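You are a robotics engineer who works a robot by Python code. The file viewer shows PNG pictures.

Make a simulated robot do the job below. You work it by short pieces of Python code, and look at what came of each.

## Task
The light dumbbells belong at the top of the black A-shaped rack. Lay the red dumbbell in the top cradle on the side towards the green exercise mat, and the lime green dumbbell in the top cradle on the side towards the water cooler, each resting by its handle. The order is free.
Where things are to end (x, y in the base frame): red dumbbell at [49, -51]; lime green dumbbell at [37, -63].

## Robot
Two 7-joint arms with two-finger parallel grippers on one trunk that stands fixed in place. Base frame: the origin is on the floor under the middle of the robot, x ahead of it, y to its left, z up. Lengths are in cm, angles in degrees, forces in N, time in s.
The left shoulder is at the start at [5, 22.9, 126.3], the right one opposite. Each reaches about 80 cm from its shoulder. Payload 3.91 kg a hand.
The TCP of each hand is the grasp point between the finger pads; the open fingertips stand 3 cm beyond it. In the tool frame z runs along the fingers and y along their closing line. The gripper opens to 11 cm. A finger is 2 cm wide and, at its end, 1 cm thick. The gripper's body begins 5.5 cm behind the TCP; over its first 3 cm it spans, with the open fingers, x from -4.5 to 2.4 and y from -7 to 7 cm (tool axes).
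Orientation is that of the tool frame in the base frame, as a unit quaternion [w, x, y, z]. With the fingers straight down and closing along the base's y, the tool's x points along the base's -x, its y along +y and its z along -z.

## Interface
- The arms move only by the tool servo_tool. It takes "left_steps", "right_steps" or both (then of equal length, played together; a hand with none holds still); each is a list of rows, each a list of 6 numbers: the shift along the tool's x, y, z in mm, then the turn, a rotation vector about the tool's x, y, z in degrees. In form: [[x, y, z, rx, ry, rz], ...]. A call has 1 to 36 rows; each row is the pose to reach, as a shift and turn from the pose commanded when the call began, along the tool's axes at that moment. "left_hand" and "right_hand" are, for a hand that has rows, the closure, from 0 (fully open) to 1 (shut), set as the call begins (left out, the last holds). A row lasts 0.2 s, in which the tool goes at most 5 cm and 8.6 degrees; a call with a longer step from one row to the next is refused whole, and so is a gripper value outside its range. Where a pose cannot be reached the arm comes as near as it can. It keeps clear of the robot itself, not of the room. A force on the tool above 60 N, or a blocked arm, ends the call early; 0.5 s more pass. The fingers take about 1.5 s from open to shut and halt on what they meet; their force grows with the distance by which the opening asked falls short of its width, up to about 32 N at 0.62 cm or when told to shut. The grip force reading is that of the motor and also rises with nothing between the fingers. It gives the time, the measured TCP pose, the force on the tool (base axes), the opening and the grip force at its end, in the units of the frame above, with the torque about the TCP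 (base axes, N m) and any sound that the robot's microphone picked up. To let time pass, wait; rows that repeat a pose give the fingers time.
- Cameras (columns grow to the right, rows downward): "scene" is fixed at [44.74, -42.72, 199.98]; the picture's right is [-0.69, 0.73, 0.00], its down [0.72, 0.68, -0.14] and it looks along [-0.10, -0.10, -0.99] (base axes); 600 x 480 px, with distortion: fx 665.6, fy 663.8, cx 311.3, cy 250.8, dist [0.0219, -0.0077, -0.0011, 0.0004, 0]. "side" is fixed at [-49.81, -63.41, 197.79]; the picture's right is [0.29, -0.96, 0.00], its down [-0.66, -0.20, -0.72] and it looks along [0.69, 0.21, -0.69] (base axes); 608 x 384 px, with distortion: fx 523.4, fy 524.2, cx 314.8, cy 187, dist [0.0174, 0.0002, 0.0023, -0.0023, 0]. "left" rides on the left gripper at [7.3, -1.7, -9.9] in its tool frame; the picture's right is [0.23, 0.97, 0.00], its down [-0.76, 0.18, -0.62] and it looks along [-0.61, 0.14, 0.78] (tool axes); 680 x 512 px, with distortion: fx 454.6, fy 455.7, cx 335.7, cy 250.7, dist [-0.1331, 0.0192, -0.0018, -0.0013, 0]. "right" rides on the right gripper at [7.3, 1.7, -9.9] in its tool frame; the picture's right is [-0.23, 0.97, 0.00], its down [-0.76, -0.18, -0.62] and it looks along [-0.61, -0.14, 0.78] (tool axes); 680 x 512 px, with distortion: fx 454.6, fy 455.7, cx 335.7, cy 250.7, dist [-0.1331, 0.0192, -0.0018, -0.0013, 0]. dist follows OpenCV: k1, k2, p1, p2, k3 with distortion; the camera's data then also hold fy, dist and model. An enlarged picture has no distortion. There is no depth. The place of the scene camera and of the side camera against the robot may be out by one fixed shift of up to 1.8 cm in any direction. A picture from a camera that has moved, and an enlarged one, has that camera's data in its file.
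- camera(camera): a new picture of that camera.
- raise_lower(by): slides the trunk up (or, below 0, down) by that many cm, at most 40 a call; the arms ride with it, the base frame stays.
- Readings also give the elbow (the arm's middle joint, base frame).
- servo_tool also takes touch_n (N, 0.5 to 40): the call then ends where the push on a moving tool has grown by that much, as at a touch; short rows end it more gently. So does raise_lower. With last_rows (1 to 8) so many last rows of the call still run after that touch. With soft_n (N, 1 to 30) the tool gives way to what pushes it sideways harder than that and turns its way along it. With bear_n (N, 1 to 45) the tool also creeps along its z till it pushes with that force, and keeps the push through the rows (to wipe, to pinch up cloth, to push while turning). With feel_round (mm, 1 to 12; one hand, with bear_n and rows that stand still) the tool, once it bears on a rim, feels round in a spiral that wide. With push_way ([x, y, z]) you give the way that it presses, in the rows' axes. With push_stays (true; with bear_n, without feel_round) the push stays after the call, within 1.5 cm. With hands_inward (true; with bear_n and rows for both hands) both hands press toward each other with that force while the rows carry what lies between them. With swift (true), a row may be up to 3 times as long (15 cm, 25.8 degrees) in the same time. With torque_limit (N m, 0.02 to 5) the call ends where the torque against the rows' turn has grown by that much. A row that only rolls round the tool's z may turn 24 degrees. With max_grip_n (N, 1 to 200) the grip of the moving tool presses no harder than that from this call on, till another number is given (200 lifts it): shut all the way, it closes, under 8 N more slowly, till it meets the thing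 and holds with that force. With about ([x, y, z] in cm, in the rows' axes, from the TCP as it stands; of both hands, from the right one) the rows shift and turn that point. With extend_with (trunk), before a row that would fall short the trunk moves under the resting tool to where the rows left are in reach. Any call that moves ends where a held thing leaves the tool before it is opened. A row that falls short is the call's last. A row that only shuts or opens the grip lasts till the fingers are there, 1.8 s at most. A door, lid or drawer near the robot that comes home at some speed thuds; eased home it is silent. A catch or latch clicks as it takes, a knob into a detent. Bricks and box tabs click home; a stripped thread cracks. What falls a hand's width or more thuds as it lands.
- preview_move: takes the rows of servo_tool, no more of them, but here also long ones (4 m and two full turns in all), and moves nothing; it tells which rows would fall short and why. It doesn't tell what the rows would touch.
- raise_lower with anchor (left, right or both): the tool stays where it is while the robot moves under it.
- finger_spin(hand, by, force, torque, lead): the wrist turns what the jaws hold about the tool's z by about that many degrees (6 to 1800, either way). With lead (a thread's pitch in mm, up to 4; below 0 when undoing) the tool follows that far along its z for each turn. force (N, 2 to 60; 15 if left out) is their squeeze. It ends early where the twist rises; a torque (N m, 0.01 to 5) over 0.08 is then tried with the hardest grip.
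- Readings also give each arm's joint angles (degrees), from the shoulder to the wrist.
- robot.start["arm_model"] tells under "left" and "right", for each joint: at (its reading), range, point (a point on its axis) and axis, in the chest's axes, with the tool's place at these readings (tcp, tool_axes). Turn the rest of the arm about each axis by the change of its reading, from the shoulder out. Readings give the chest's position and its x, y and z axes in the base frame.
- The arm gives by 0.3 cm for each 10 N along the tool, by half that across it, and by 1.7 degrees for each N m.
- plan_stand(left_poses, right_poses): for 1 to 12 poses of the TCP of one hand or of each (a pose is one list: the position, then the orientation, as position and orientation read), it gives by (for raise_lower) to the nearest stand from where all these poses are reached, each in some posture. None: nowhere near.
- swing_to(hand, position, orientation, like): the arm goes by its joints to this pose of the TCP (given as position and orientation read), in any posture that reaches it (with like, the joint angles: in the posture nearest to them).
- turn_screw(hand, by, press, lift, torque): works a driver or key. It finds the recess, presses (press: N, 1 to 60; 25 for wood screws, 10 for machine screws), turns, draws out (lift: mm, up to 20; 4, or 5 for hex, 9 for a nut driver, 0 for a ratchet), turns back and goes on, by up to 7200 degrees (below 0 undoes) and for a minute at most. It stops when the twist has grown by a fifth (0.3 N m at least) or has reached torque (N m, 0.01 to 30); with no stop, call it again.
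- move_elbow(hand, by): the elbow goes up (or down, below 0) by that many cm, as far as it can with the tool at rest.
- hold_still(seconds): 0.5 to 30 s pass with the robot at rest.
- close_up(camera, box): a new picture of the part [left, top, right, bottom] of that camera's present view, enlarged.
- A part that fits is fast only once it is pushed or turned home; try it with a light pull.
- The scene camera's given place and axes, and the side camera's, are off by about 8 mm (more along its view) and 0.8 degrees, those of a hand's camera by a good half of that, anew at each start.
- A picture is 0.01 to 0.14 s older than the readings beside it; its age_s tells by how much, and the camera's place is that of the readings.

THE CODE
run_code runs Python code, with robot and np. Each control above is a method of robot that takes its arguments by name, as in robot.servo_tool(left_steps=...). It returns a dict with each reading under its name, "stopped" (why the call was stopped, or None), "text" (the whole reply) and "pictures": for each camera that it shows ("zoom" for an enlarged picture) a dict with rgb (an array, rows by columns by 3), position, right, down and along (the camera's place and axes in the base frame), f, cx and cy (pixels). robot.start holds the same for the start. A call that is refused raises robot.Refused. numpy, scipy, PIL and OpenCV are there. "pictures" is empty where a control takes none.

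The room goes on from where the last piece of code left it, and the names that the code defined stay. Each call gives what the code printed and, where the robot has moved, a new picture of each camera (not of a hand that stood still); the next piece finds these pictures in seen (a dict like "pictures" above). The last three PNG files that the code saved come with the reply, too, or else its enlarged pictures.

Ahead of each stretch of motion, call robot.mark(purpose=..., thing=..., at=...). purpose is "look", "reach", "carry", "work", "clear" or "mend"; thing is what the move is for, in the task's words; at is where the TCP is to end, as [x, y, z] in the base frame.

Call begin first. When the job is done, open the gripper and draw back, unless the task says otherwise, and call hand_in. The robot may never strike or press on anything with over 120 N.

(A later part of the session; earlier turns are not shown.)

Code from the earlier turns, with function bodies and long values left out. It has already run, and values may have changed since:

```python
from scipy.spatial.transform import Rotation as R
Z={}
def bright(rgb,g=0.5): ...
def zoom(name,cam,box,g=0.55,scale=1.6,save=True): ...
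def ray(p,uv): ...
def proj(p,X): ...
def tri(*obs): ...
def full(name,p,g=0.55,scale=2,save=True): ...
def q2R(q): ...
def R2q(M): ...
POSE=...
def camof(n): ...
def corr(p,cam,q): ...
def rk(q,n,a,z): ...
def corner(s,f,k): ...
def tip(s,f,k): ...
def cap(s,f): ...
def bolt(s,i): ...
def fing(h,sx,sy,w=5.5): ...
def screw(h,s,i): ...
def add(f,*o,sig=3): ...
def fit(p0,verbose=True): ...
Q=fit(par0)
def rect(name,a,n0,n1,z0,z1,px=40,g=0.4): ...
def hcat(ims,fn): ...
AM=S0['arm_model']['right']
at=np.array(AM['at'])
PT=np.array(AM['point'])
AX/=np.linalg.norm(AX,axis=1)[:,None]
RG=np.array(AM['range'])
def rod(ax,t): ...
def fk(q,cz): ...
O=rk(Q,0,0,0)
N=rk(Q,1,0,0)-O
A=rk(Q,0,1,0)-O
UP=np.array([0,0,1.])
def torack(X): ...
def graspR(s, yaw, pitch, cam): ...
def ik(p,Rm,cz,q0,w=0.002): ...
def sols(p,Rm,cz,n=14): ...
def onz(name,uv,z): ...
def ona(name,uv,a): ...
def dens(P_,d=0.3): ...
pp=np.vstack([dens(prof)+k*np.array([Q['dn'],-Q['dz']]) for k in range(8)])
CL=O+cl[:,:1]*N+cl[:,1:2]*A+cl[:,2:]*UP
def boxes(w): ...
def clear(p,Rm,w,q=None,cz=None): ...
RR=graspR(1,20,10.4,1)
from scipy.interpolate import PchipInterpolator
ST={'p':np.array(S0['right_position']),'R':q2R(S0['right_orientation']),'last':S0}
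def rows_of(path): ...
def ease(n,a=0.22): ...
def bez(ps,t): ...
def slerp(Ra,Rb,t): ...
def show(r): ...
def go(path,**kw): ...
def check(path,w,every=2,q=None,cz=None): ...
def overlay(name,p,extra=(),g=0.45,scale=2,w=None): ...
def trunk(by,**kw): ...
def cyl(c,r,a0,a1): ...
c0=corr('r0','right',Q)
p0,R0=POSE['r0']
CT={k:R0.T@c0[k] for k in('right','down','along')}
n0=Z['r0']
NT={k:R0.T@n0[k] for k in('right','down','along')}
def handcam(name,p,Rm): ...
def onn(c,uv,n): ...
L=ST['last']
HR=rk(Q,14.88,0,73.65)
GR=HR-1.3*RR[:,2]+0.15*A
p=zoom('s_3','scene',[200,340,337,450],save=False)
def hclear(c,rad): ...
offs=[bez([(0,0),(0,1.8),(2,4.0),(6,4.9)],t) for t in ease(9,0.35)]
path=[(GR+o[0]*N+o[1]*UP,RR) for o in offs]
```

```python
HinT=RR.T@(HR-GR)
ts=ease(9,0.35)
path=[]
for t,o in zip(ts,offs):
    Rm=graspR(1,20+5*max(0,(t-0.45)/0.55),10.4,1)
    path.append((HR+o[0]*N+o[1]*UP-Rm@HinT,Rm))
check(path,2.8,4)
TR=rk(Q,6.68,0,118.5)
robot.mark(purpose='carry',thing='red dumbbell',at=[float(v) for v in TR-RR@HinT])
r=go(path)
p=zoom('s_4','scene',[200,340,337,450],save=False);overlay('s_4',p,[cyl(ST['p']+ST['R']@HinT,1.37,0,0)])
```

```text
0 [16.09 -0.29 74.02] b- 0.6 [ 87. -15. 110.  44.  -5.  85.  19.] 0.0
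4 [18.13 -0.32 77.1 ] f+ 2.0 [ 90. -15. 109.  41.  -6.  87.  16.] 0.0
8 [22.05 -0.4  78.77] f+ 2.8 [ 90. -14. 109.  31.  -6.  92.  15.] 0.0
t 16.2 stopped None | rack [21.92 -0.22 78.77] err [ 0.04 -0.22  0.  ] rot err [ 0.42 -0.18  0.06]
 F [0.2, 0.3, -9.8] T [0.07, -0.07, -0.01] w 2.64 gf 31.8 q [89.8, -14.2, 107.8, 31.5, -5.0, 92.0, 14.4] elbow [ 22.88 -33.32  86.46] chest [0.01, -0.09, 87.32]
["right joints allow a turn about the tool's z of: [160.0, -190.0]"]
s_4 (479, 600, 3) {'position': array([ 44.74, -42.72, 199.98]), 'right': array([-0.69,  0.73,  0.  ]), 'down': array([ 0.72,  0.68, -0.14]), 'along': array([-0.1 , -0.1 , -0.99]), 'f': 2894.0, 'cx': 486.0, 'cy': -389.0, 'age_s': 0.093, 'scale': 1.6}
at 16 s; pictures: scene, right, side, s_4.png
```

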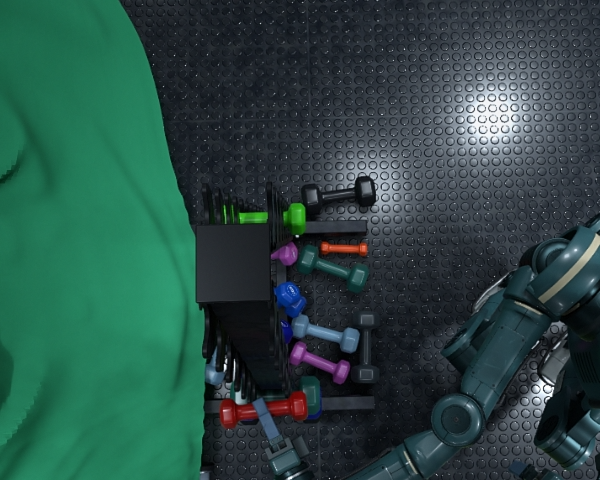

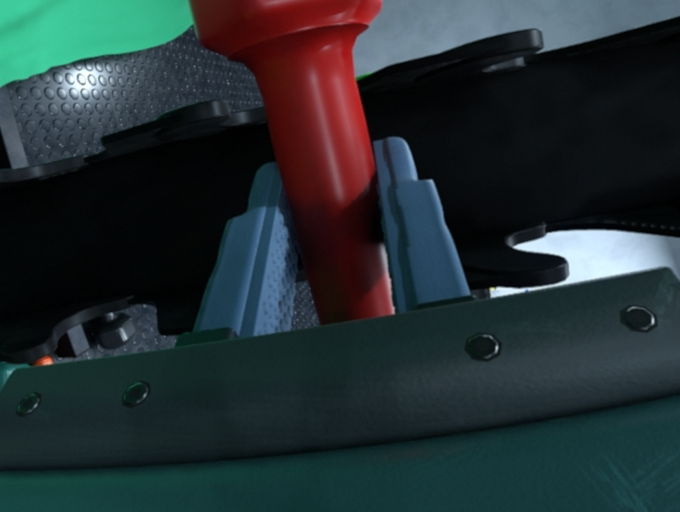

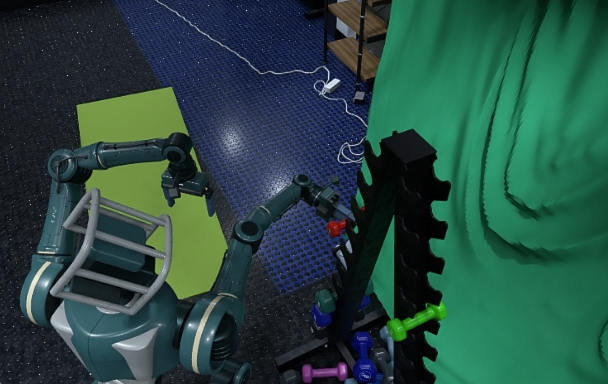

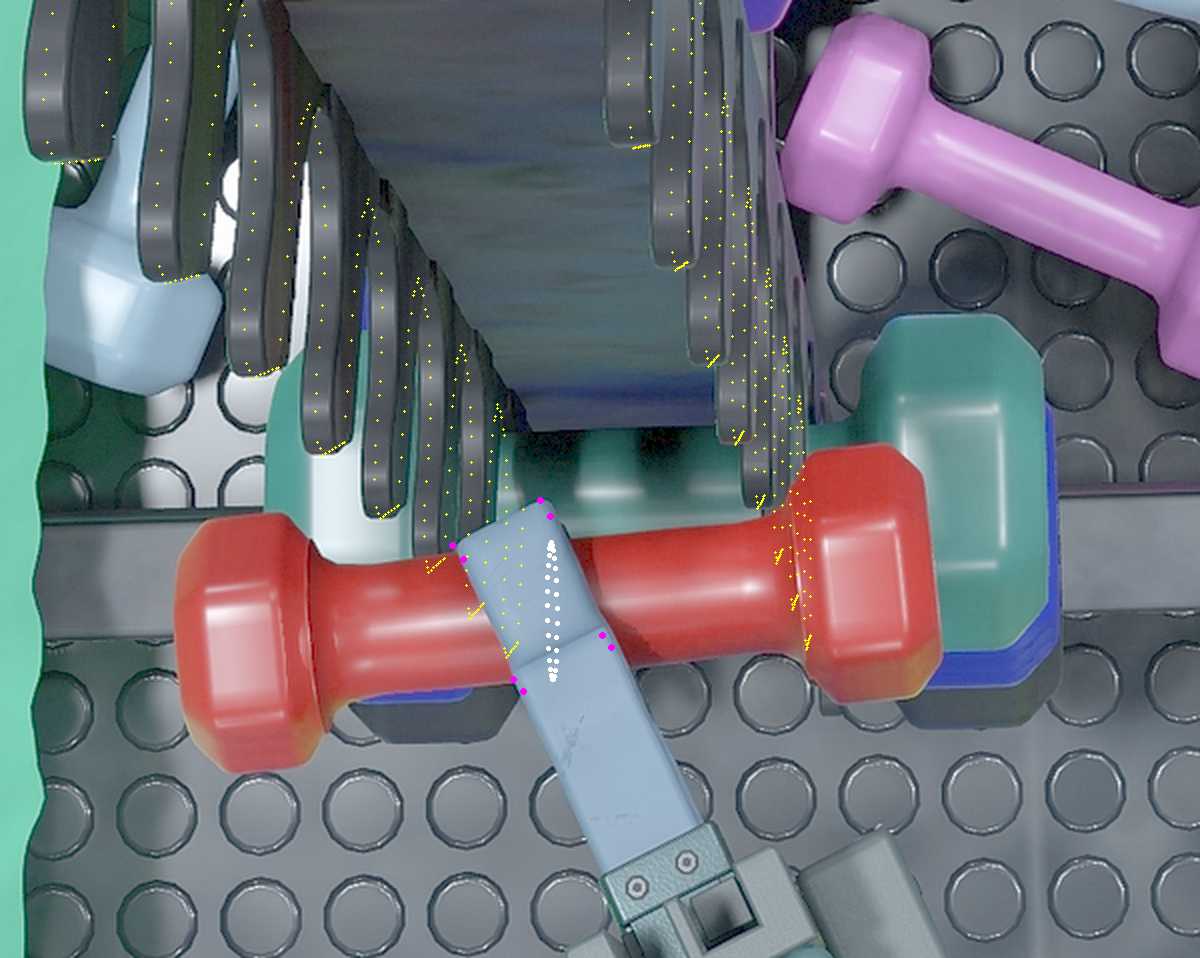

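```python
r=trunk(40)
p=robot.camera(camera='right')['pictures']['right'];overlay('r3',p,[cyl(TR,1.37,-4,4)])
H0=ST['p']+ST['R']@HinT;print(torack(H0))
hs=[bez([H0,TR+7*N+4.6*UP,TR+0.5*N+5*UP,TR+0.05*N+0.9*UP],t) for t in ease(12,0.35)]
path=[]
for t,h in zip(ease(12,0.35),hs):
    Rm=slerp(ST['R'],RR,min(1,t/0.35));path.append((h-Rm@HinT,Rm))
print([round(float(hclear(h,1.4)),1) for h in hs]);check(path,2.8,2)
```

```text
t 21.7 stopped None | rack [ 22.02  -0.24 118.86] err [ 0.09 -0.13  0.09] rot err [ 0.42 -0.18  0.06]
 F [0.2, 0.1, -8.9] T [0.07, -0.06, 0.01] w 2.64 gf 31.9 q [90.1, -13.9, 109.7, 31.1, -6.8, 92.2, 15.0] elbow [ 22.57 -33.36 126.65] chest [0.06, -0.1, 127.39]
[ 20.88  -0.   118.55]
[8.1, 7.2, 5.8, 4.2, 2.7, 1.9, 1.8, 1.4, 0.9, 1.0, 0.9, 0.8]
0 [ 21.72  -0.4  118.97] f+ 8.3 [ 90. -15. 110.  33.  -7.  91.  15.] 0.0
2 [ 19.15  -0.36 120.4 ] f- 6.3 [ 93. -17. 110.  42.  -7.  87.  14.] 0.0
4 [ 14.61  -0.29 122.11] f- 2.7 [ 96. -18. 109.  53.  -7.  81.  12.] 0.0
6 [ 10.67  -0.29 122.35] f- 2.2 [ 98. -20. 109.  64.  -7.  72.  12.] 0.0
8 [  8.44  -0.29 121.05] f+ 0.5 [ 97. -20. 109.  68.  -7.  68.  13.] 0.0
10 [  7.96  -0.29 119.8 ] b- 0.7 [ 96. -20. 109.  69.  -7.  67.  15.] 0.0
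11 [  7.93  -0.29 119.62] b- 0.7 [ 96. -20. 109.  69.  -7.  66.  15.] 0.0
at 22 s; pictures: scene, right, left, side, r3.png
```

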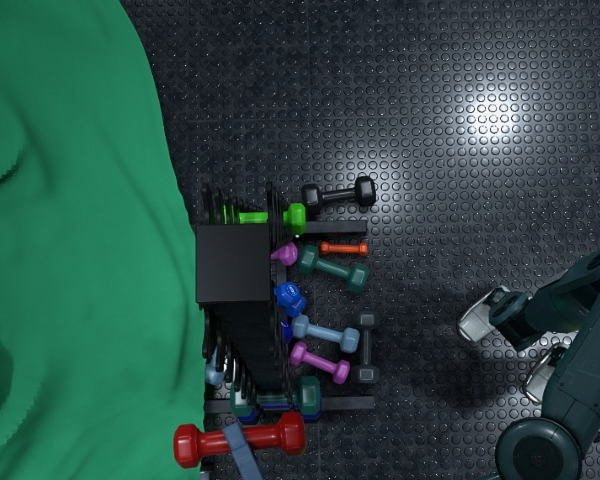

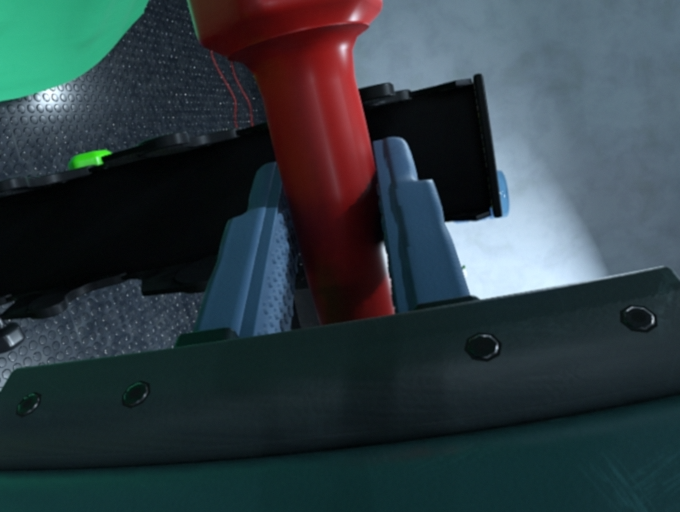

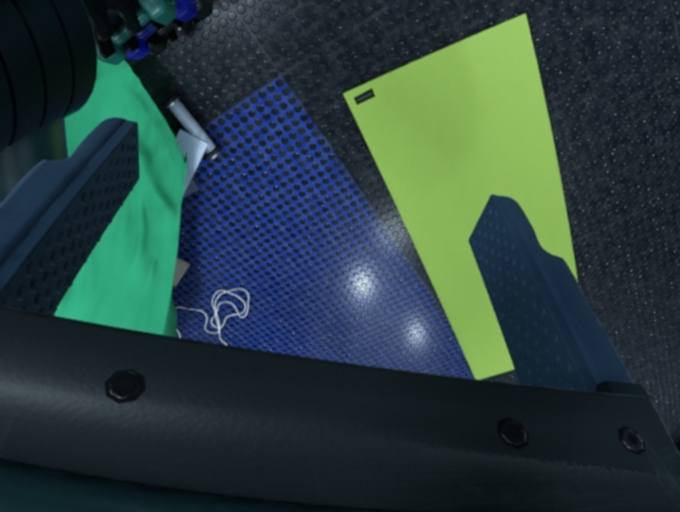

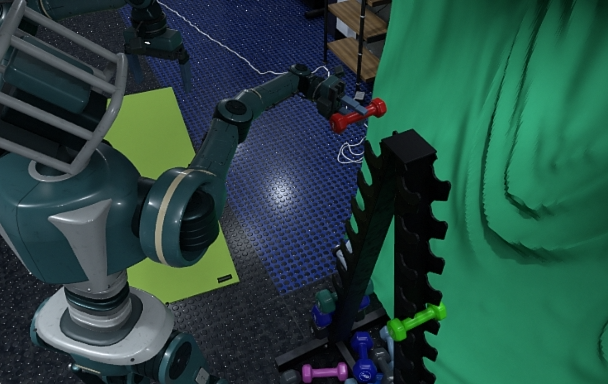

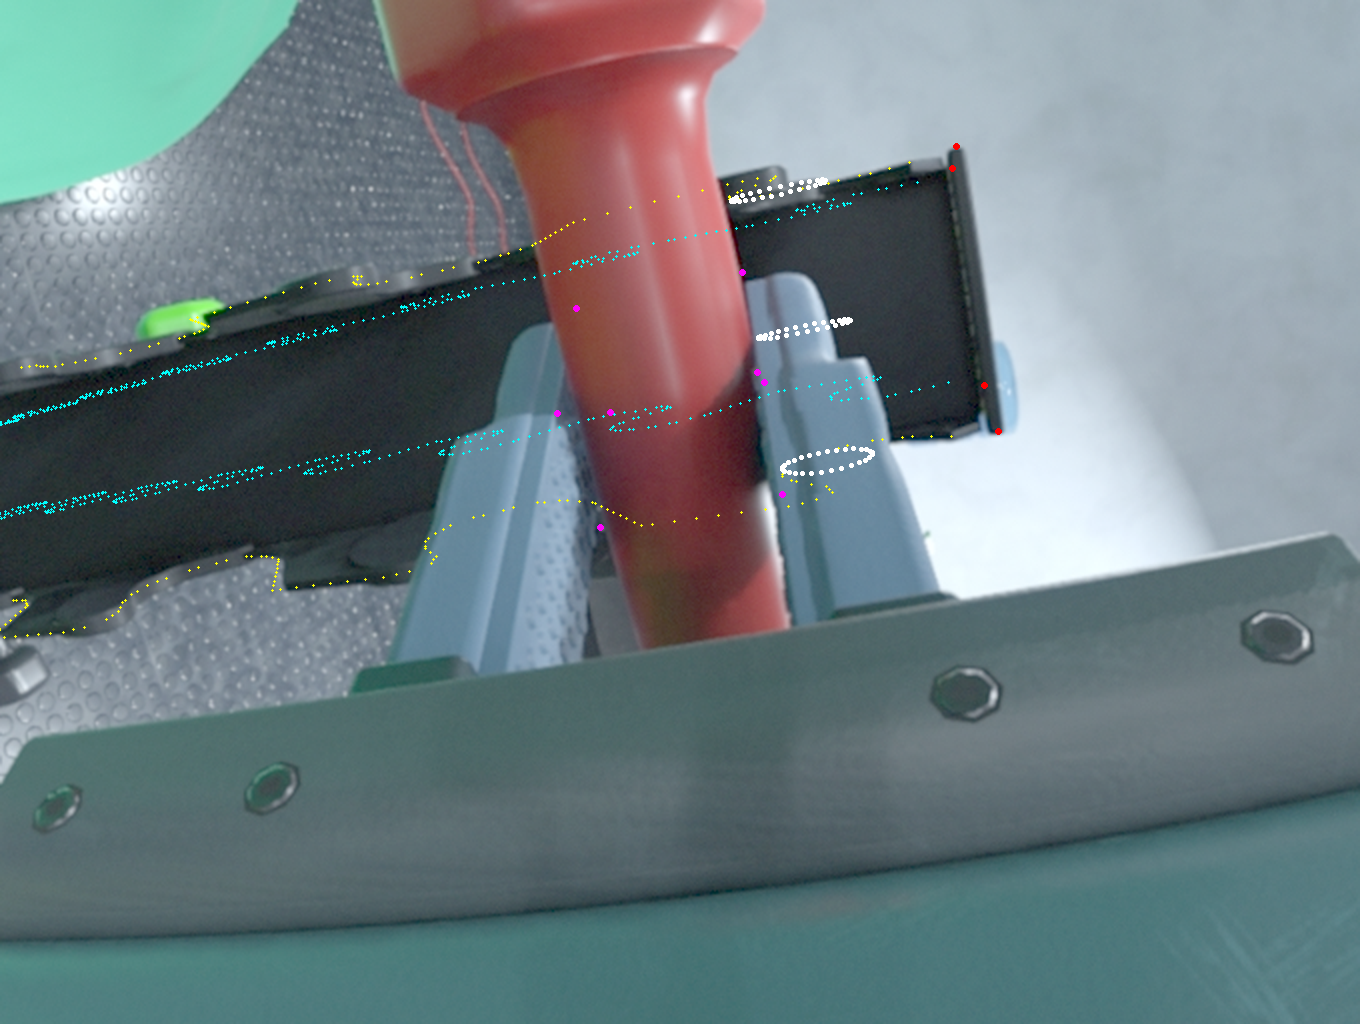

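```python
hs=[bez([H0,TR+7*N+4.7*UP,TR+0.8*N+4.8*UP,TR+0.05*N+0.8*UP],t) for t in ease(12,0.35)]
path=[]
for t,h in zip(ease(12,0.35),hs):
    Rm=slerp(ST['R'],RR,min(1,t/0.35));path.append((h-Rm@HinT,Rm))
print([round(float(hclear(h,1.4)),1) for h in hs])
r=go(path)
if not r['stopped'] and abs(r['right_contact_force'][2]+9)<2.5 and np.linalg.norm(r['right_contact_force'][:2])<3:
    r=go([(TR+d*UP-RR@HinT,RR) for d in(0.55,0.3,0.1,-0.1,-0.25,-0.4)],touch_n=6)
p=zoom('s_5','scene',[160,260,310,380],save=False);overlay('s_5',p)
```

```text
[8.1, 7.2, 5.8, 4.2, 2.8, 1.9, 1.6, 1.5, 1.1, 1.1, 0.9, 0.7]
t 25.2 stopped None | rack [  7.92  -0.26 119.6 ] err [ 0.01 -0.03  0.08] rot err [-0.11 -0.2   0.3 ]
 F [-0.9, 0.0, -9.2] T [0.08, -0.07, -0.01] w 2.64 gf 32.0 q [95.9, -20.0, 109.2, 69.3, -6.9, 66.3, 14.9] elbow [ 24.24 -36.19 129.78] chest [0.04, -0.11, 127.39]
["right joints allow a turn about the tool's z of: [190.0, -200.0]"]
t 26.9 stopped stopped in row 6 (right hand): the force on the tool changed by as much as was asked; the commanded pose now lies on the row's line, as far along as the tool got | rack [  7.76  -0.31 118.99] err [0. 0. 0.] rot err [0. 0. 0.]
 F [-1.9, -0.4, -6.6] T [0.06, -0.01, -0.02] w 2.64 gf 32.4 q [95.1, -19.9, 109.2, 69.2, -6.5, 66.1, 15.4] elbow [ 24.6  -36.43 129.3 ] chest [0.13, -0.13, 127.33]
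["right joints allow a turn about the tool's z of: [180.0, -200.0]", "stopped in row 6 (right hand): the force on the tool changed by as much as was asked; the commanded pose now lies on the row's line, as far along as the tool got"]
s_5 (479, 600, 3) {'position': array([ 44.74, -42.72, 199.98]), 'right': array([-0.69,  0.73,  0.  ]), 'down': array([ 0.72,  0.68, -0.14]), 'along': array([-0.1 , -0.1 , -0.99]), 'f': 2649.5, 'cx': 603.2, 'cy': -36.9, 'age_s': 0.059, 'scale': 1.6}
at 27 s; pictures: scene, right, side, s_5.png
```

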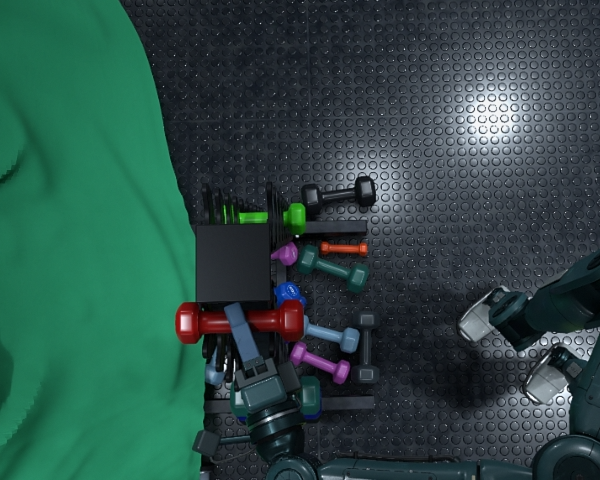

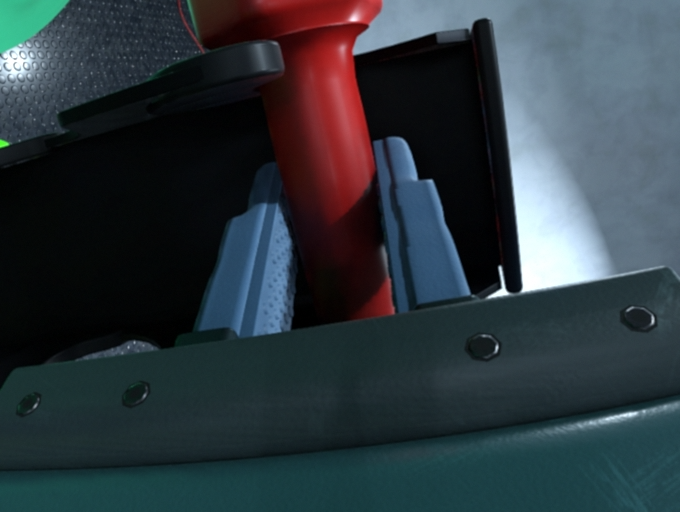

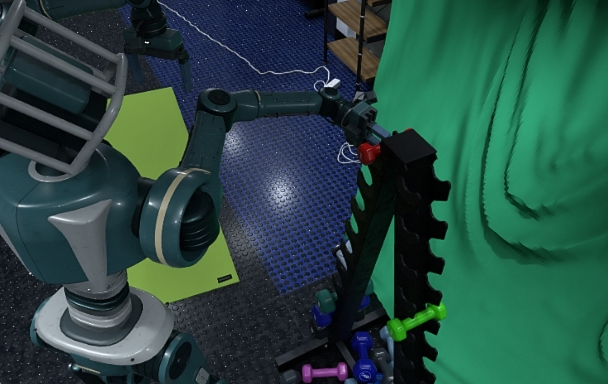

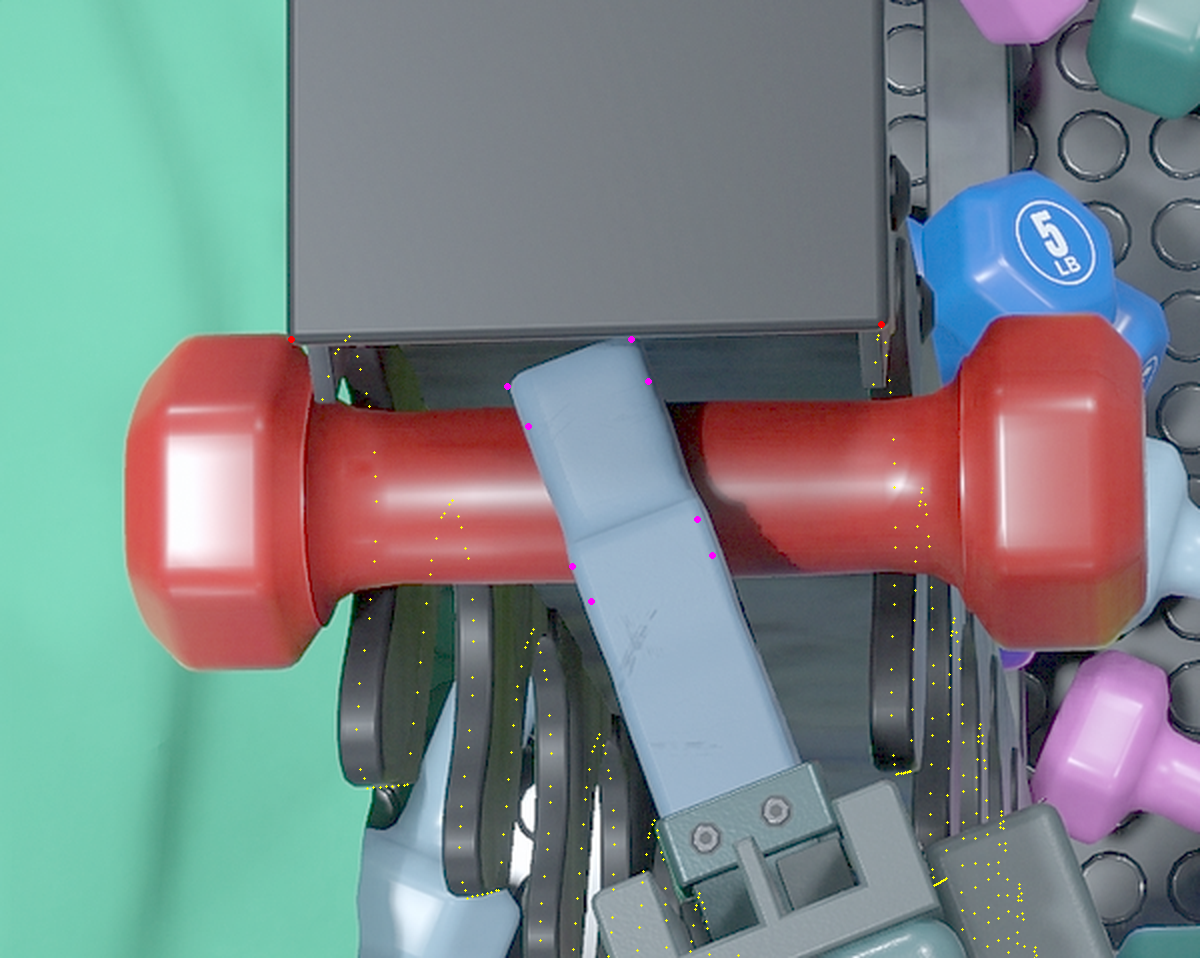

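```python
ST['R']=RR.copy()
def dumb(c,rh,R_,a0,a1):
    X=[c+a*A+rh*(np.cos(t)*N+np.sin(t)*UP) for a in np.arange(-a0,a0,0.4) for t in np.linspace(0,2*np.pi,24)]
    X+=[c+s*a*A+rr*(np.cos(t)*N+np.sin(t)*UP) for s in(1,-1) for a in np.linspace(a0,a1,6) for rr in(R_,R_/2) for t in np.linspace(0,2*np.pi,30)]
    return np.array(X)
HL=rk(Q,-14.92,0,73.65)
CL0=CL.copy();CL=np.vstack([CL0,dumb(TR,1.4,2.7,4.8,8),dumb(HL,1.5,3.2,5,8.5)])
RL=graspR(-1,18,10.4,-1);RLp=graspR(-1,23,10.4,-1)
preL=HL-9.8*RLp[:,2]+0.4*A
def Ryaw(psi,pitch=10.4):
    # psi 0 = facing the red side, 180 = facing the lime side
    roll=pitch*np.clip((90-psi)/60,-1,1)
    return R.from_rotvec(np.radians(roll)*A*sg).as_matrix()@graspR(1,psi,0,1)
sg=1
if np.abs(Ryaw(20)-RR).max()>1e-3: sg=-1
print(np.abs(Ryaw(20)-RR).max(),np.abs(Ryaw(157)-RLp).max())
from scipy.interpolate import CubicSpline
def spline_path(keys,n):
    k=np.array(keys,float);f=PchipInterpolator(k[:,0],k[:,1:]);
    return [(rk(Q,*v[:3]),Ryaw(v[3])) for v in f(np.arange(1,n+1))]
c=torack(ST['p']);e=torack(preL+40*UP)+np.array([0,0,0.5])
keys=[(0,*c,20),(1,c[0]+0.5,c[1]-0.15,c[2]+0.1,20),(4,13.0,-1.6,120.2,21),(7,16.0,-3.0,126,30),(10,14.5,-5,132,48),(13,8,-6.5,134.3,70),(16,0,-7,134.6,92),(19,-8.5,-6.8,133.6,114),(22,-17,-5.8,128.5,135),(25,-22.3,-4.3,120,151),(27,e[0]+0.2,e[1]-0.1,e[2]+0.7,156.2),(28,*e,157)]
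path=spline_path(keys,28)
qe=check(path,6.1,1)
GL=HL-1.3*RL[:,2]+0.1*A
print(robot.preview_move(right_steps=rows_of(path+[(GL+40*UP,RL),(GL+45*UP-6*N,RL),(GL+49*UP+4*N,RL),(GL+45*UP+8.2*N,RL)]))['text'])
```

```text
1.1379786002407855e-15 1.0547118733938987e-15
0 [  8.26  -0.46 119.09] f+ 0.6 [ 95. -20. 109.  69.  -7.  67.  15.] 0.0
1 [  9.53  -0.75 119.3 ] f+ 1.1 [ 95. -21. 109.  67.  -6.  69.  15.] 0.0
2 [ 11.38  -1.16 119.67] f- 1.7 [ 95. -22. 109.  65.  -6.  72.  15.] 0.0
3 [ 13.   -1.6 120.2] f- 1.9 [ 97. -22. 112.  63.  -9.  74.  16.] 0.0
4 [ 14.32  -2.03 121.54] f- 2.0 [102. -22. 120.  64. -17.  75.  19.] 0.0
5 [ 15.49  -2.49 123.76] f- 2.8 [110. -22. 130.  66. -27.  74.  23.] 0.0
6 [ 16.  -3. 126.] f- 4.0 [117. -22. 138.  71. -36.  72.  26.] 0.0
7 [ 15.79  -3.64 128.18] f- 5.4 [125. -22. 145.  78. -46.  69.  30.] 0.0
8 [ 15.25  -4.35 130.39] f- 7.0 [129. -22. 146.  83. -51.  63.  31.] 1.62
9 [ 14.5  -5.  132. ] f- 7.8 [133. -22. 146.  89. -59.  55.  34.] 3.21
10 [ 12.98  -5.59 133.05] f- 7.9 [139. -22. 146.  99. -72.  46.  43.] 4.09
11 [ 10.57  -6.13 133.87] f- 7.0 [145. -22. 146. 112. -96.  38.  62.] 3.64
12 [  8.   -6.5 134.3] f- 6.4 [ 151.  -22.  146.  122. -120.   38.   80.] 1.88
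13 [  5.47  -6.74 134.46] f- 6.4 [ 157.  -20.  146.  130. -139.   42.   92.] 0.0
14 [  2.76  -6.93 134.56] f- 6.5 [ 163.  -10.  143.  135. -159.   50.   96.] 0.0
15 [ -0.   -7.  134.6] f- 6.5 [ 169.    0.  145.  136. -163.   55.   86.] 3.21
16 [ -2.8   -6.97 134.46] f- 6.4 [ 169.    2.  146.  136. -163.   57.   83.] 7.93
17 [ -5.65  -6.9  134.11] f- 6.0 [ 169.    4.  146.  136. -163.   57.   81.] 12.66
18 [ -8.5  -6.8 133.6] f- 5.8 [ 169.    5.  146.  135. -163.   56.   78.] 17.32
19 [-11.48  -6.58 132.5 ] f- 6.5 [ 169.    8.  146.  134. -163.   53.   73.] 21.98
20 [-14.46  -6.21 130.64] f- 7.2 [ 169.   14.  145.  128. -163.   46.   64.] 26.41
21 [-17.   -5.8 128.5] f- 6.4 [169.  36.  94. 101. -85. -90. -52.] 0.0
22 [-19.14  -5.33 125.83] f- 6.5 [168.  44.  93.  91. -91. -94. -51.] 0.0
23 [-21.    -4.79 122.68] f- 7.5 [167.  53.  93.  80. -95. -98. -51.] 0.0
24 [-22.3  -4.3 120. ] f- 8.7 [ 166.   60.   94.   71.  -98. -101.  -49.] 0.0
25 [-23.1   -3.84 117.94] f+ 8.7 [ 165.   65.   96.   63. -100. -102.  -47.] 0.0
26 [-23.59  -3.53 116.48] f+ 8.9 [ 165.   69.   97.   57. -102. -103.  -46.] 0.0
27 [-23.79  -3.43 115.78] f+ 8.9 [ 164.   71.   98.   55. -103. -104.  -45.] 0.0
right hand would fall short: row 18, 19, 20, 21, 22, 23, 24, 25, 26, 27, 28, 29, 30, 31, 32 (row 18: joint 5, 7 at its end (1 is at the shoulder); short by 2.8 cm and 8.0 degrees; another posture of the arm reaches the last pose; with extend_with the robot looks for a place from which the rows are in reach)
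at 27 s; pictures: scene, side
```

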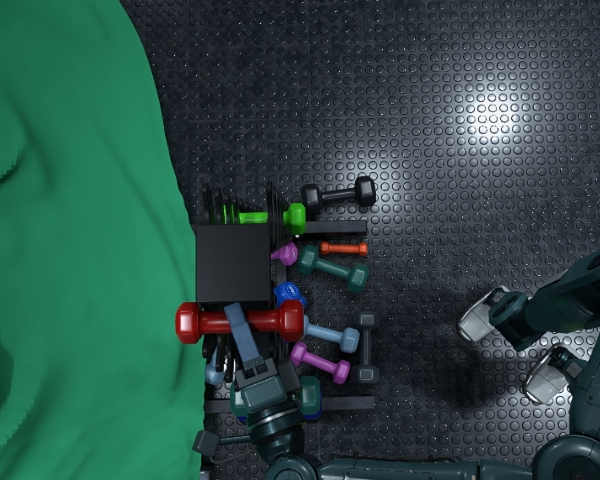

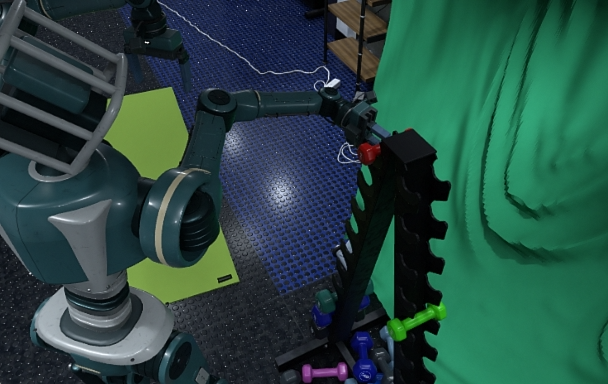

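```python
tail=[(GL+40*UP,RL),(GL+45*UP-6*N,RL),(GL+49*UP+4*N,RL),(GL+45*UP+8.2*N,RL)]
def front(zm,am,pit):
    keys=[(0,*c,20,0),(1,c[0]+0.5,c[1]-0.15,c[2]+0.1,20,0),(4,13.3,-1.6,120.1,21,0),(6,16.5,-3.8,119.8,27,0.05*pit),(9,16.0,-10,(119+119+zm)/3,45,0.4*pit),(12,10,am+1,(119+3*zm)/4,66,0.8*pit),(15,1.5,am,zm,87,pit),(18,-8,am+1,zm+0.3,108,0.9*pit),(21,-16.5,-11,(zm*2+e[2])/3,129,0.5*pit),(24,-22.3,-5.6,(zm+4*e[2])/5,149,0.1*pit),(26,e[0]+0.2,e[1]-0.3,e[2],156.2,0),(27,*e,157,0)]
    k=np.array(keys,float);f=PchipInterpolator(k[:,0],k[:,1:])
    out=[]
    for v in f(np.arange(1,28)):
        Rm=Ryaw(v[3])@R.from_rotvec([np.radians(v[4]),0,0]).as_matrix()
        out.append((rk(Q,*v[:3]),Rm))
    return out
for zm in(116,110,104):
    for pit in(-15,0,20):
        pa=front(zm,-16,pit)
        print(zm,pit,round(pa[14][1][2,2],2),robot.preview_move(right_steps=rows_of(pa+tail))['text'][:260])
```

```text
116 -15 0.26 every row is in reach
116 0 -0.0 right hand would fall short: row 14, 15, 16, 17, 18, 19, 20, 21, 22, 23, 24, 25, 26, 27, 28, 29, 30 (row 14: joint 4 at its end (1 is at the shoulder); short by 0.4 cm and 1.0 degrees; another posture of the arm reaches the last pose; with extend_with the robo
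116 20 -0.34 right hand would fall short: row 14, 15, 16, 17, 18, 19, 20, 21, 22, 23, 24, 25, 26, 27, 28, 29, 30, 31 (row 14: joint 4 at its end (1 is at the shoulder); short by 1.9 cm and 5.0 degrees; another posture of the arm reaches the last pose; with extend_with the 
110 -15 0.26 right hand would fall short: row 25, 26, 29, 30, 31 (row 25: joint 1, 7 at its end (1 is at the shoulder); short by 1.7 cm and 5.0 degrees; another posture of the arm reaches the last pose; with extend_with the robot looks for a place from which the rows are i
110 0 -0.0 every row is in reach
110 20 -0.34 right hand would fall short: row 15, 16, 17, 18, 19, 20, 21, 22, 23, 24, 25, 26, 27, 28, 29, 30, 31 (row 15: joint 4 at its end (1 is at the shoulder); short by 3.2 cm and 7.0 degrees; another posture of the arm reaches the last pose; with extend_with the robo
104 -15 0.26 right hand would fall short: row 29, 30, 31 (row 29: joint 1, 7 at its end (1 is at the shoulder); short by 1.0 cm and 0.0 degrees; another posture of the arm reaches the last pose; with extend_with the robot looks for a place from which the rows are in reach)
104 0 -0.0 every row is in reach
104 20 -0.34 right hand would fall short: row 18, 19, 20, 21, 22, 23, 24, 25, 26, 27, 28, 29, 30, 31 (row 18: joint 1, 5 at its end (1 is at the shoulder); short by 1.0 cm and 2.0 degrees; another posture of the arm reaches the last pose; with extend_with the robot looks f
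at 27 s; pictures: scene, side
```

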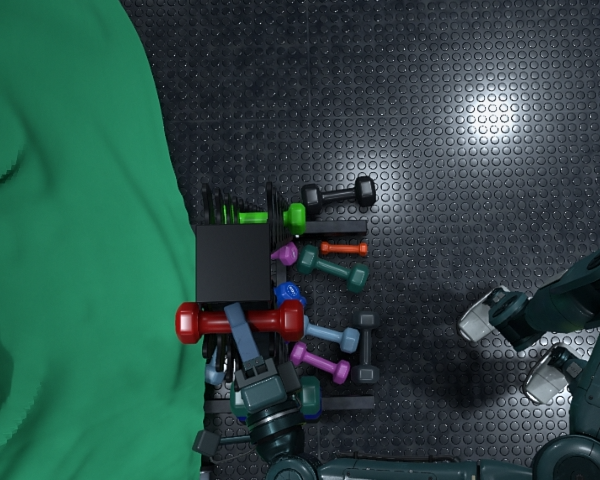

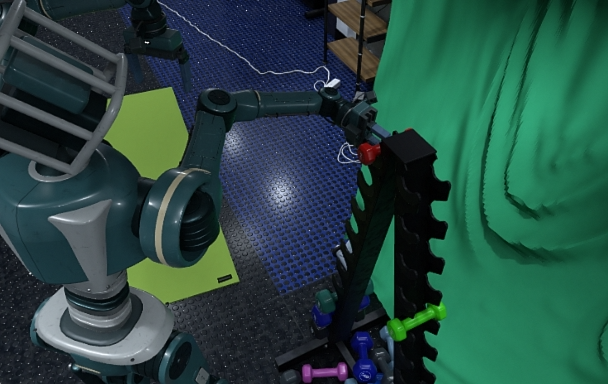

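```python
cz=127.35;qn=np.array(ST['last']['right_joint angles'])
def evalswing(q0,q1,n=15):
    P0=fk(q0,cz)[0];P1=fk(q1,cz)[0];cm=99;dev=0;am=-99;Ls=0;rot=0;pp_=None
    for t in np.linspace(0,1,n):
        q=q0+(q1-q0)*t;p,Rm,_=fk(q,cz)
        if t>0: cm=min(cm,min(clear(p,Rm,6,q,cz).values()));Ls+=np.linalg.norm(p-pp_[0]);rot+=np.degrees(R.from_matrix(pp_[1].T@Rm).magnitude())
        u=np.clip((p-P0)@(P1-P0)/((P1-P0)@(P1-P0)),0,1);dev=max(dev,np.linalg.norm(p-P0-u*(P1-P0)));am=max(am,torack(p)[1]);pp_=(p,Rm)
    return np.array([cm,dev,am,Ls,rot]).round(1)
goals=[]
for cam in(-1,1):
    Rg=graspR(-1,23,10.4,cam)
    goals+=[(cam,m,q) for m,q in sols(rk(Q,*e),Rg,cz,30) if m>8]
for st in[(16,-3,126,30),(14.5,-5,132,40)]:
    q0,er=ik(rk(Q,*st[:3]),Ryaw(st[3]),cz,np.array([117,-22,138,71,-36,72,26.]));print(st,q0,er)
    for cam,m,q in goals: print(cam,round(m),q.round(),evalswing(q0,q))
```

```text
(16, -3, 126, 30) [117.05 -22.   138.14  71.14 -36.08  72.25  26.17] 8.96878644105737e-06
-1 27 [  45.  110. -102.   55.   40.   87.  145.] [  0.   43.4   1.1 140.8 345.7]
-1 24 [  30.  109.  -97.   55. -130.  -91.  -39.] [ -1.6  41.3  13.4 112.7 358.8]
-1 23 [  25.  109.  -95.   55. -127.  -92.  -40.] [ -3.   40.   14.2 109.9 359.9]
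-1 23 [ 23. 108. -95.  55.  54.  92. 140.] [ -3.5  36.9   0.8 129.1 337. ]
-1 14 [  83.  113. -109.   55.   10.   81.  158.] [  3.4  53.9   0.9 156.9 360.3]
-1 8 [-58.  61.  72.  55. 152. -84.  -3.] [ -3.9  31.4   1.5 119.9 178.8]
1 31 [ 100.  116. -110.   55.   -6.   80.  -14.] [  3.9  58.    0.6 161.6 260.2]
1 29 [ 115.  118. -109.   55.  -21.   82.   -6.] [  4.5  61.   -0.1 164.1 265.8]
1 24 [ 29. 109. -97.  55.  50.  91. -39.] [ -1.9  38.7   0.9 132.4 245.4]
1 19 [-47.  59.  74.  55. -40.  87.   2.] [ -4.4  11.1  -1.3  73.5 217.6]
(14.5, -5, 132, 40) [131.52 -22.   146.    83.68 -50.85  64.05  29.1 ] 1.7201882242104642
-1 27 [  45.  110. -102.   55.   40.   87.  145.] [  0.   45.6   0.6 156.  364.5]
-1 24 [  30.  109.  -97.   55. -130.  -91.  -39.] [  0.   43.7  10.1 134.  343.8]
-1 23 [  25.  109.  -95.   55. -127.  -92.  -40.] [ -0.7  42.4  10.6 131.1 344.8]
-1 23 [ 23. 108. -95.  55.  54.  92. 140.] [ -1.4  39.7   0.3 144.8 357.1]
-1 14 [  83.  113. -109.   55.   10.   81.  158.] [  4.   55.7   0.9 170.8 375.7]
-1 8 [-58.  61.  72.  55. 152. -84.  -3.] [ -3.3  28.1   1.6 119.3 190.5]
1 31 [ 100.  116. -110.   55.   -6.   80.  -14.] [  6.7  59.6   0.5 174.7 273.8]
1 29 [ 115.  118. -109.   55.  -21.   82.   -6.] [  7.9  62.6  -0.1 176.5 278.5]
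1 24 [ 29. 109. -97.  55.  50.  91. -39.] [  0.   41.2   0.4 148.  262.6]
1 19 [-47.  59.  74.  55. -40.  87.   2.] [ -3.   10.5  -0.8  75.7 224. ]
at 27 s; pictures: none, as the robot has not moved
```

```python
for am in(-13.5,-16):
  for zm in(111,108,105,102):
    print(am,zm,[robot.preview_move(right_steps=rows_of(front(zm,am,pit)+tail))['text'].replace('right hand would fall short:','')[:16] for pit in(-8,-3,2,7)])
check(front(106,-15,0),6.1,1)
```

```text
-13.5 111 ['every row is in ', 'every row is in ', 'every row is in ', ' row 19, 20, 21,']
-13.5 108 ['every row is in ', 'every row is in ', 'every row is in ', ' row 20, 21 (row']
-13.5 105 [' row 29, 30, 31 ', 'every row is in ', 'every row is in ', 'every row is in ']
-13.5 102 [' row 29, 30, 31 ', ' row 29, 30, 31 ', 'every row is in ', 'every row is in ']
-16 111 ['every row is in ', 'every row is in ', ' row 16, 20 (row', ' row 15, 16, 17,']
-16 108 [' row 25, 26, 29,', 'every row is in ', 'every row is in ', ' row 20, 21, 22 ']
-16 105 [' row 29, 30, 31 ', ' row 25, 26, 29,', 'every row is in ', 'every row is in ']
-16 102 [' row 29, 30, 31 ', ' row 29, 30, 31 ', 'every row is in ', 'every row is in ']
0 [  8.26  -0.46 119.09] f+ 0.6 [ 95. -20. 109.  69.  -7.  67.  15.] 0.0
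1 [  9.52  -0.72 119.41] f+ 1.1 [ 95. -21. 109.  67.  -6.  69.  15.] 0.0
2 [ 11.42  -1.09 119.87] f- 1.7 [ 96. -21. 109.  65.  -6.  72.  15.] 0.0
3 [ 13.3  -1.6 120.1] f- 2.0 [ 97. -22. 111.  62.  -8.  75.  15.] 0.0
4 [ 15.31  -2.49 120.02] f- 2.2 [102. -22. 123.  63. -19.  76.  22.] 0.0
5 [ 16.5  -3.8 119.8] f- 2.9 [109. -22. 137.  68. -32.  75.  30.] 0.0
6 [ 16.44  -5.67 118.74] f- 2.9 [113. -22. 146.  75. -42.  72.  39.] 0.81
7 [ 16.27  -7.98 116.72] f+ 3.2 [111. -22. 146.  77. -45.  68.  43.] 4.14
8 [ 16.   -10.   114.67] f+ 3.3 [108. -22. 146.  80. -51.  63.  50.] 7.06
9 [ 14.83 -11.64 112.78] f+ 3.2 [106. -22. 146.  88. -63.  56.  63.] 9.19
10 [ 12.53 -13.09 110.87] f+ 3.5 [105. -22. 146. 104. -89.  50.  91.] 9.93
11 [ 10.   -14.   109.25] f+ 4.0 [ 103.  -22.  146.  118. -113.   56.  117.] 8.79
12 [  7.42 -14.5  107.81] f+ 4.9 [  99.  -22.  146.  126. -123.   65.  131.] 6.54
13 [  4.51 -14.86 106.54] f+ 6.3 [  93.  -22.  146.  130. -126.   74.  139.] 3.65
14 [  1.5 -15.  106. ] f+ 7.6 [  88.  -22.  146.  133. -127.   82.  144.] 0.35
15 [ -1.63 -14.85 106.04] f+ 8.2 [  80.  -16.  140.  135. -134.   93.  153.] 0.0
16 [ -4.87 -14.48 106.14] f+ 7.1 [  72.   -8.  133.  133. -139.  104.  160.] 0.0
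17 [ -8.  -14.  106.3] f+ 6.5 [  65.    0.  128.  129. -142.  114.  166.] 0.0
18 [-11.02 -13.29 106.88] f- 5.9 [  56.    4.  121.  122. -140.  114.  171.] 2.03
19 [-13.94 -12.24 108.  ] f- 4.8 [  51.    9.  117.  114. -140.  114.  171.] 4.79
20 [-16.5  -11.   109.26] f- 4.5 [  45.   16.  113.  103. -138.  114.  171.] 7.03
21 [-18.82  -9.3  110.71] f- 4.8 [  37.   27.  108.   87. -134.  114.  171.] 8.53
22 [-20.89  -7.25 112.38] f- 5.8 [  25.   42.  103.   62. -126.  114.  171.] 8.71
23 [-22.3   -5.6  113.82] f- 7.2 [  15.   58.   98.   37. -118.  114.  171.] 7.48
24 [-23.11  -4.47 115.09] f+ 8.2 [  10.   68.   93.   23. -111.  114.  171.] 5.99
25 [-23.59  -3.73 115.78] f+ 8.7 [   8.   72.   88.   18. -106.  114.  171.] 4.8
26 [-23.79  -3.43 115.78] f+ 8.9 [   8.   73.   87.   17. -104.  114.  171.] 4.31
at 27 s; pictures: scene, side
```

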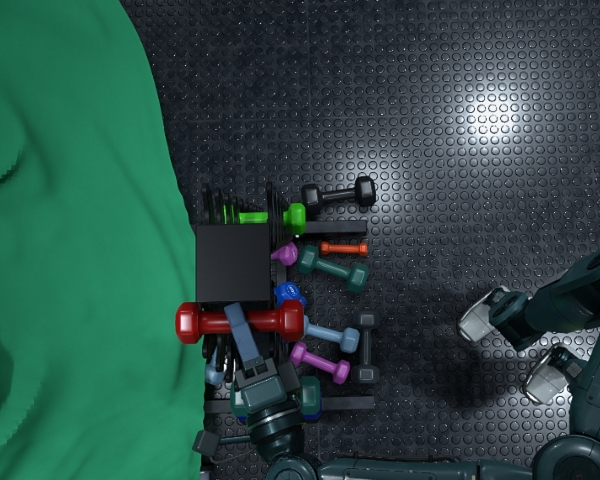

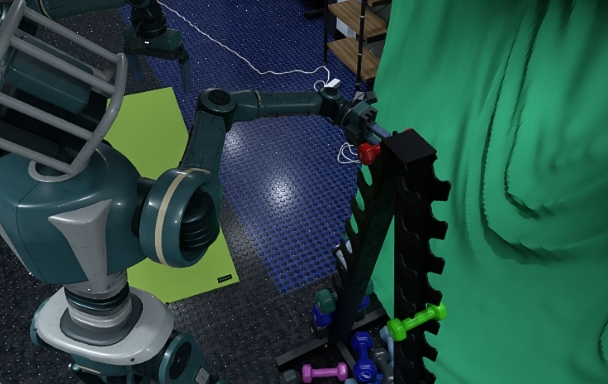

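```python
def dec3(a1,a2,a3,M):
    # M=rot(a1,t1)rot(a2,t2)rot(a3,t3)
    a=a1@a3-(a1@a2)*(a2@a3);b=a1@np.cross(a2,a3);c_=a1@M@a3-(a1@a2)*(a2@a3);h=np.hypot(a,b)
    out=[]
    for s in(1,-1):
        t2=np.arctan2(b,a)+s*np.arccos(np.clip(c_/h,-1,1))
        def ang(ax,u,v):
            u=u-ax*(ax@u);v=v-ax*(ax@v);return np.arctan2(ax@np.cross(u,v),u@v)
        t1=ang(a1,rod(a2,t2)@a3,M@a3);M3=(rod(a1,t1)@rod(a2,t2)).T@M;t3=ang(a3,a2,M3@a2)
        out.append(np.degrees([t1,t2,t3]))
    return out
wrap=lambda x:(x+180)%360-180
TA=np.array(AM['tool_axes']).T;TA=R.from_matrix(TA).as_matrix();WT=TA.T@(np.array(AM['tcp'])-PT[5])
j4s=np.linspace(5,160,600);Ws=np.array([PT[3]+rod(AX[3],np.radians(j-at[3]))@(PT[5]-PT[3])-PT[1] for j in j4s]);Ds=np.linalg.norm(Ws,axis=1)
def swivel(p,Rm,cz,phi):
    v=p-Rm@WT-PT[1]-cz*UP;i=np.argmin(abs(Ds-np.linalg.norm(v)))
    def fr(u,e_):
        u=u/np.linalg.norm(u);e_=e_-u*(u@e_);e_/=np.linalg.norm(e_);return np.stack([u,e_,np.cross(u,e_)],1)
    Ms=rod(v/np.linalg.norm(v),np.radians(phi))@fr(v,-UP)@fr(Ws[i],PT[3]-PT[1]).T
    Mw=(Ms@rod(AX[3],np.radians(j4s[i]-at[3]))).T@Rm@TA.T
    return [wrap(np.r_[s+at[:3],j4s[i],w+at[4:]]) for s in dec3(*AX[:3],Ms) for w in dec3(*AX[4:],Mw)]
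def marg(q): return np.minimum(q-RG[:,0],RG[:,1]-q).min()
def fmap(path,cz):
    print(' '*3+''.join('|' if ph%90==0 else ' ' for ph in range(-180,181,5)))
    for i,(p,Rm) in enumerate(path):
        s=''
        for ph in range(-180,181,5):
            qs=[q for q in swivel(p,Rm,cz,ph) if marg(q)>-1.5]
            a=any(q[5]>0 for q in qs);b=any(q[5]<0 for q in qs)
            s+='#' if a and b else '+' if a else '-' if b else ' '
        print('%2d %s'%(i+1,s),round(swivel(p,Rm,cz,0)[0][3]))
print([ (ph,swivel(ST['p'],RR,cz,ph)[k].round()) for ph in(90,100) for k in range(4)])
fmap(front(108,-13.5,-2)+tail,cz)
```

```text
[(90, array([ -95., -158.,  -89.,   69.,   12.,   66.,    4.])), (90, array([ -95., -158.,  -89.,   69., -168.,  -66., -176.])), (90, array([ 85., -22.,  91.,  69.,  12.,  66.,   4.])), (90, array([  85.,  -22.,   91.,   69., -168.,  -66., -176.])), (100, array([ -89., -159.,  -78.,   69.,    1.,   66.,   11.])), (100, array([ -89., -159.,  -78.,   69., -179.,  -66., -169.])), (100, array([ 91., -21., 102.,  69.,   1.,  66.,  11.])), (100, array([  91.,  -21.,  102.,   69., -179.,  -66., -169.]))]
   |                 |                 |                 |                 |
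 1         #                        ##################++++++++#######        69
 2                                  #################++++++++++######        67
 3                                  #################++++++++++######        65
 4                                   ################++++++++++######        62
 5                                   ################         +######        63
 6                                   #############               ###         68
 7                                  ############                   #         78
 8                                 ###########                               88
 9                                ############                               97
10                               ############                                105
11                             ##############                                113
12                          #################                                121
13                       +++#################                                126
14                  ####+++++###############                                 131
15             #########+++++##############                    ##            134
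16    ##########  #######+++#########---##                ########           135
17 ################  ####++####--############    #----##########         ### 133
18 ########################-######################----###             ###### 128
19 ######################-########################---                ####### 123
20 ##################  +#-#######################                   ######## 116
21 #################++ #--#####################                     ######## 108
22 ###############++++##---##################                      ######### 98
23 ##############+++++#----#################                       ######### 85
24 ##############+++++#-----###############                        ######### 74
25 #############++++++#------#############                          ######## 64
26 #############++++++#-------###########+                          ######## 58
27 #############++++++#-------###########                           ######## 55
28 #############++++++#-------#############                        ######### 58
29 #############++++++---------##########                            ####### 42
30 ##############+++  --###################                         ######## 70
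31 ##############+++  --####################                       ######### 76
at 27 s; pictures: none, as the robot has not moved
```

```python
RL=graspR(-1,20,10.4,-1);RLp=graspR(-1,26,10.4,-1)
GL=HL-1.35*RL[:,2]+0.1*A;preL=HL-10*RLp[:,2]+0.6*A
ST['p']=rk(Q,7.88,-0.29,118.9);c=torack(ST['p'])
def front2(D,dz,am,pit):
    e=torack(preL+(D+0.5)*UP);zm=e[2]+dz
    keys=[(0,*c,20,0),(1,c[0]+0.6,c[1]-0.15,c[2]+0.1,20,0),(4,14.3,-1.7,119.9,20,0),(6,17.8,-3.8,119.0,26,0.05*pit),(9,17.3,-10,(119+zm)/2,45,0.4*pit),(12,10.8,am+0.5,(119+6*zm)/7,66,0.8*pit),(15,1.5,am,zm,87,pit),(18,-8,am+0.7,zm-0.3*dz,108,0.9*pit),(21,-16.5,-10.7,zm-0.7*dz,129,0.5*pit),(24,-22.6,-5.8,e[2],148,0.1*pit),(25,e[0]+0.25,e[1]-0.55,e[2],152.5,0),(26,*e,154,0)]
    k=np.array(keys,float);f=PchipInterpolator(k[:,0],k[:,1:])
    pa=[(rk(Q,*v[:3]),Ryaw(v[3])@R.from_rotvec([np.radians(v[4]),0,0]).as_matrix()) for v in f(np.arange(1,27))]
    return pa,[(GL+D*UP,RL),(GL+(D+5)*UP-6*N,RL),(GL+49*UP+4*N,RL),(GL+45*UP+8.2*N,RL)]
for D in(36,33,30):
  for dz in(0,2):
    print(D,dz,[robot.preview_move(right_steps=rows_of(sum(front2(D,dz,-13.5,pit),[])))['text'].replace('right hand would fall short:','')[:16] for pit in(-8,-4,0,4,8)])
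pa,tl=front2(34,0,-13.5,-2);fmap(pa+tl,cz)
print([round(float(min(clear(p,Rm,6.1).values())),1) for p,Rm in pa])
```

```text
36 0 ['every row is in ', 'every row is in ', 'every row is in ', ' row 19, 20, 21,', ' row 18, 19, 20,']
36 2 ['every row is in ', 'every row is in ', 'every row is in ', ' row 16, 17, 19,', ' row 15, 16, 17,']
33 0 ['every row is in ', 'every row is in ', 'every row is in ', 'every row is in ', ' row 19, 20, 21,']
33 2 ['every row is in ', 'every row is in ', 'every row is in ', 'every row is in ', ' row 19, 20, 21,']
30 0 [' row 29, 30 (row', 'every row is in ', 'every row is in ', 'every row is in ', 'every row is in ']
30 2 [' row 29, 30 (row', 'every row is in ', 'every row is in ', 'every row is in ', 'every row is in ']
   |                 |                 |                 |                 |
 1         #                        ##################++++++++#######        68
 2                                  #################++++++++++######        66
 3                                   ################++++++++++######        62
 4                                   ###############+++++++++++######        59
 5                                   ###############+++     +++######        58
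 6                                   ##############             ####         63
 7                                  ############                   #         74
 8                                 ###########                               85
 9                                ############                               93
10                               ############                                102
11                             ##############                                112
12                           ################                                120
13                       +++#################                                127
14     #            ####++++################                                 133
15          ### ########++++###############                    ###           136
16  --###########  #####+++##########---###               #########          137
17 #####################+++####--#############   ##----#########        #### 135
18 ######################+#-#######################----##             ###### 131
19 ################### #+##########################-                 ####### 124
20 ##################  +#-#######################                   ######## 116
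21 #################+++#---####################                     ######## 107
22 ################+++##---###################                     ######### 96
23 ##############+++++##-----################                      ######### 83
24 #############++++++###------############                        ######### 70
25 #############++++++####---------#######-                        ######### 59
26 #############++++++####-----------------                        ######### 55
27 #############++++++####------------------                     ########### 54
28 #############++++++####-----------------                        ######### 41
29 ##############+++  --####################                       ######### 72
30 ##############++++ --####################                      ########## 78
[0.8, 1.5, 2.0, 2.2, 3.1, 4.2, 3.8, 4.1, 4.6, 4.0, 3.2, 2.7, 2.4, 2.9, 4.2, 6.2, 5.7, 5.1, 4.7, 4.1, 4.2, 4.8, 5.8, 7.0, 7.8, 8.1]
at 27 s; pictures: scene, side
```

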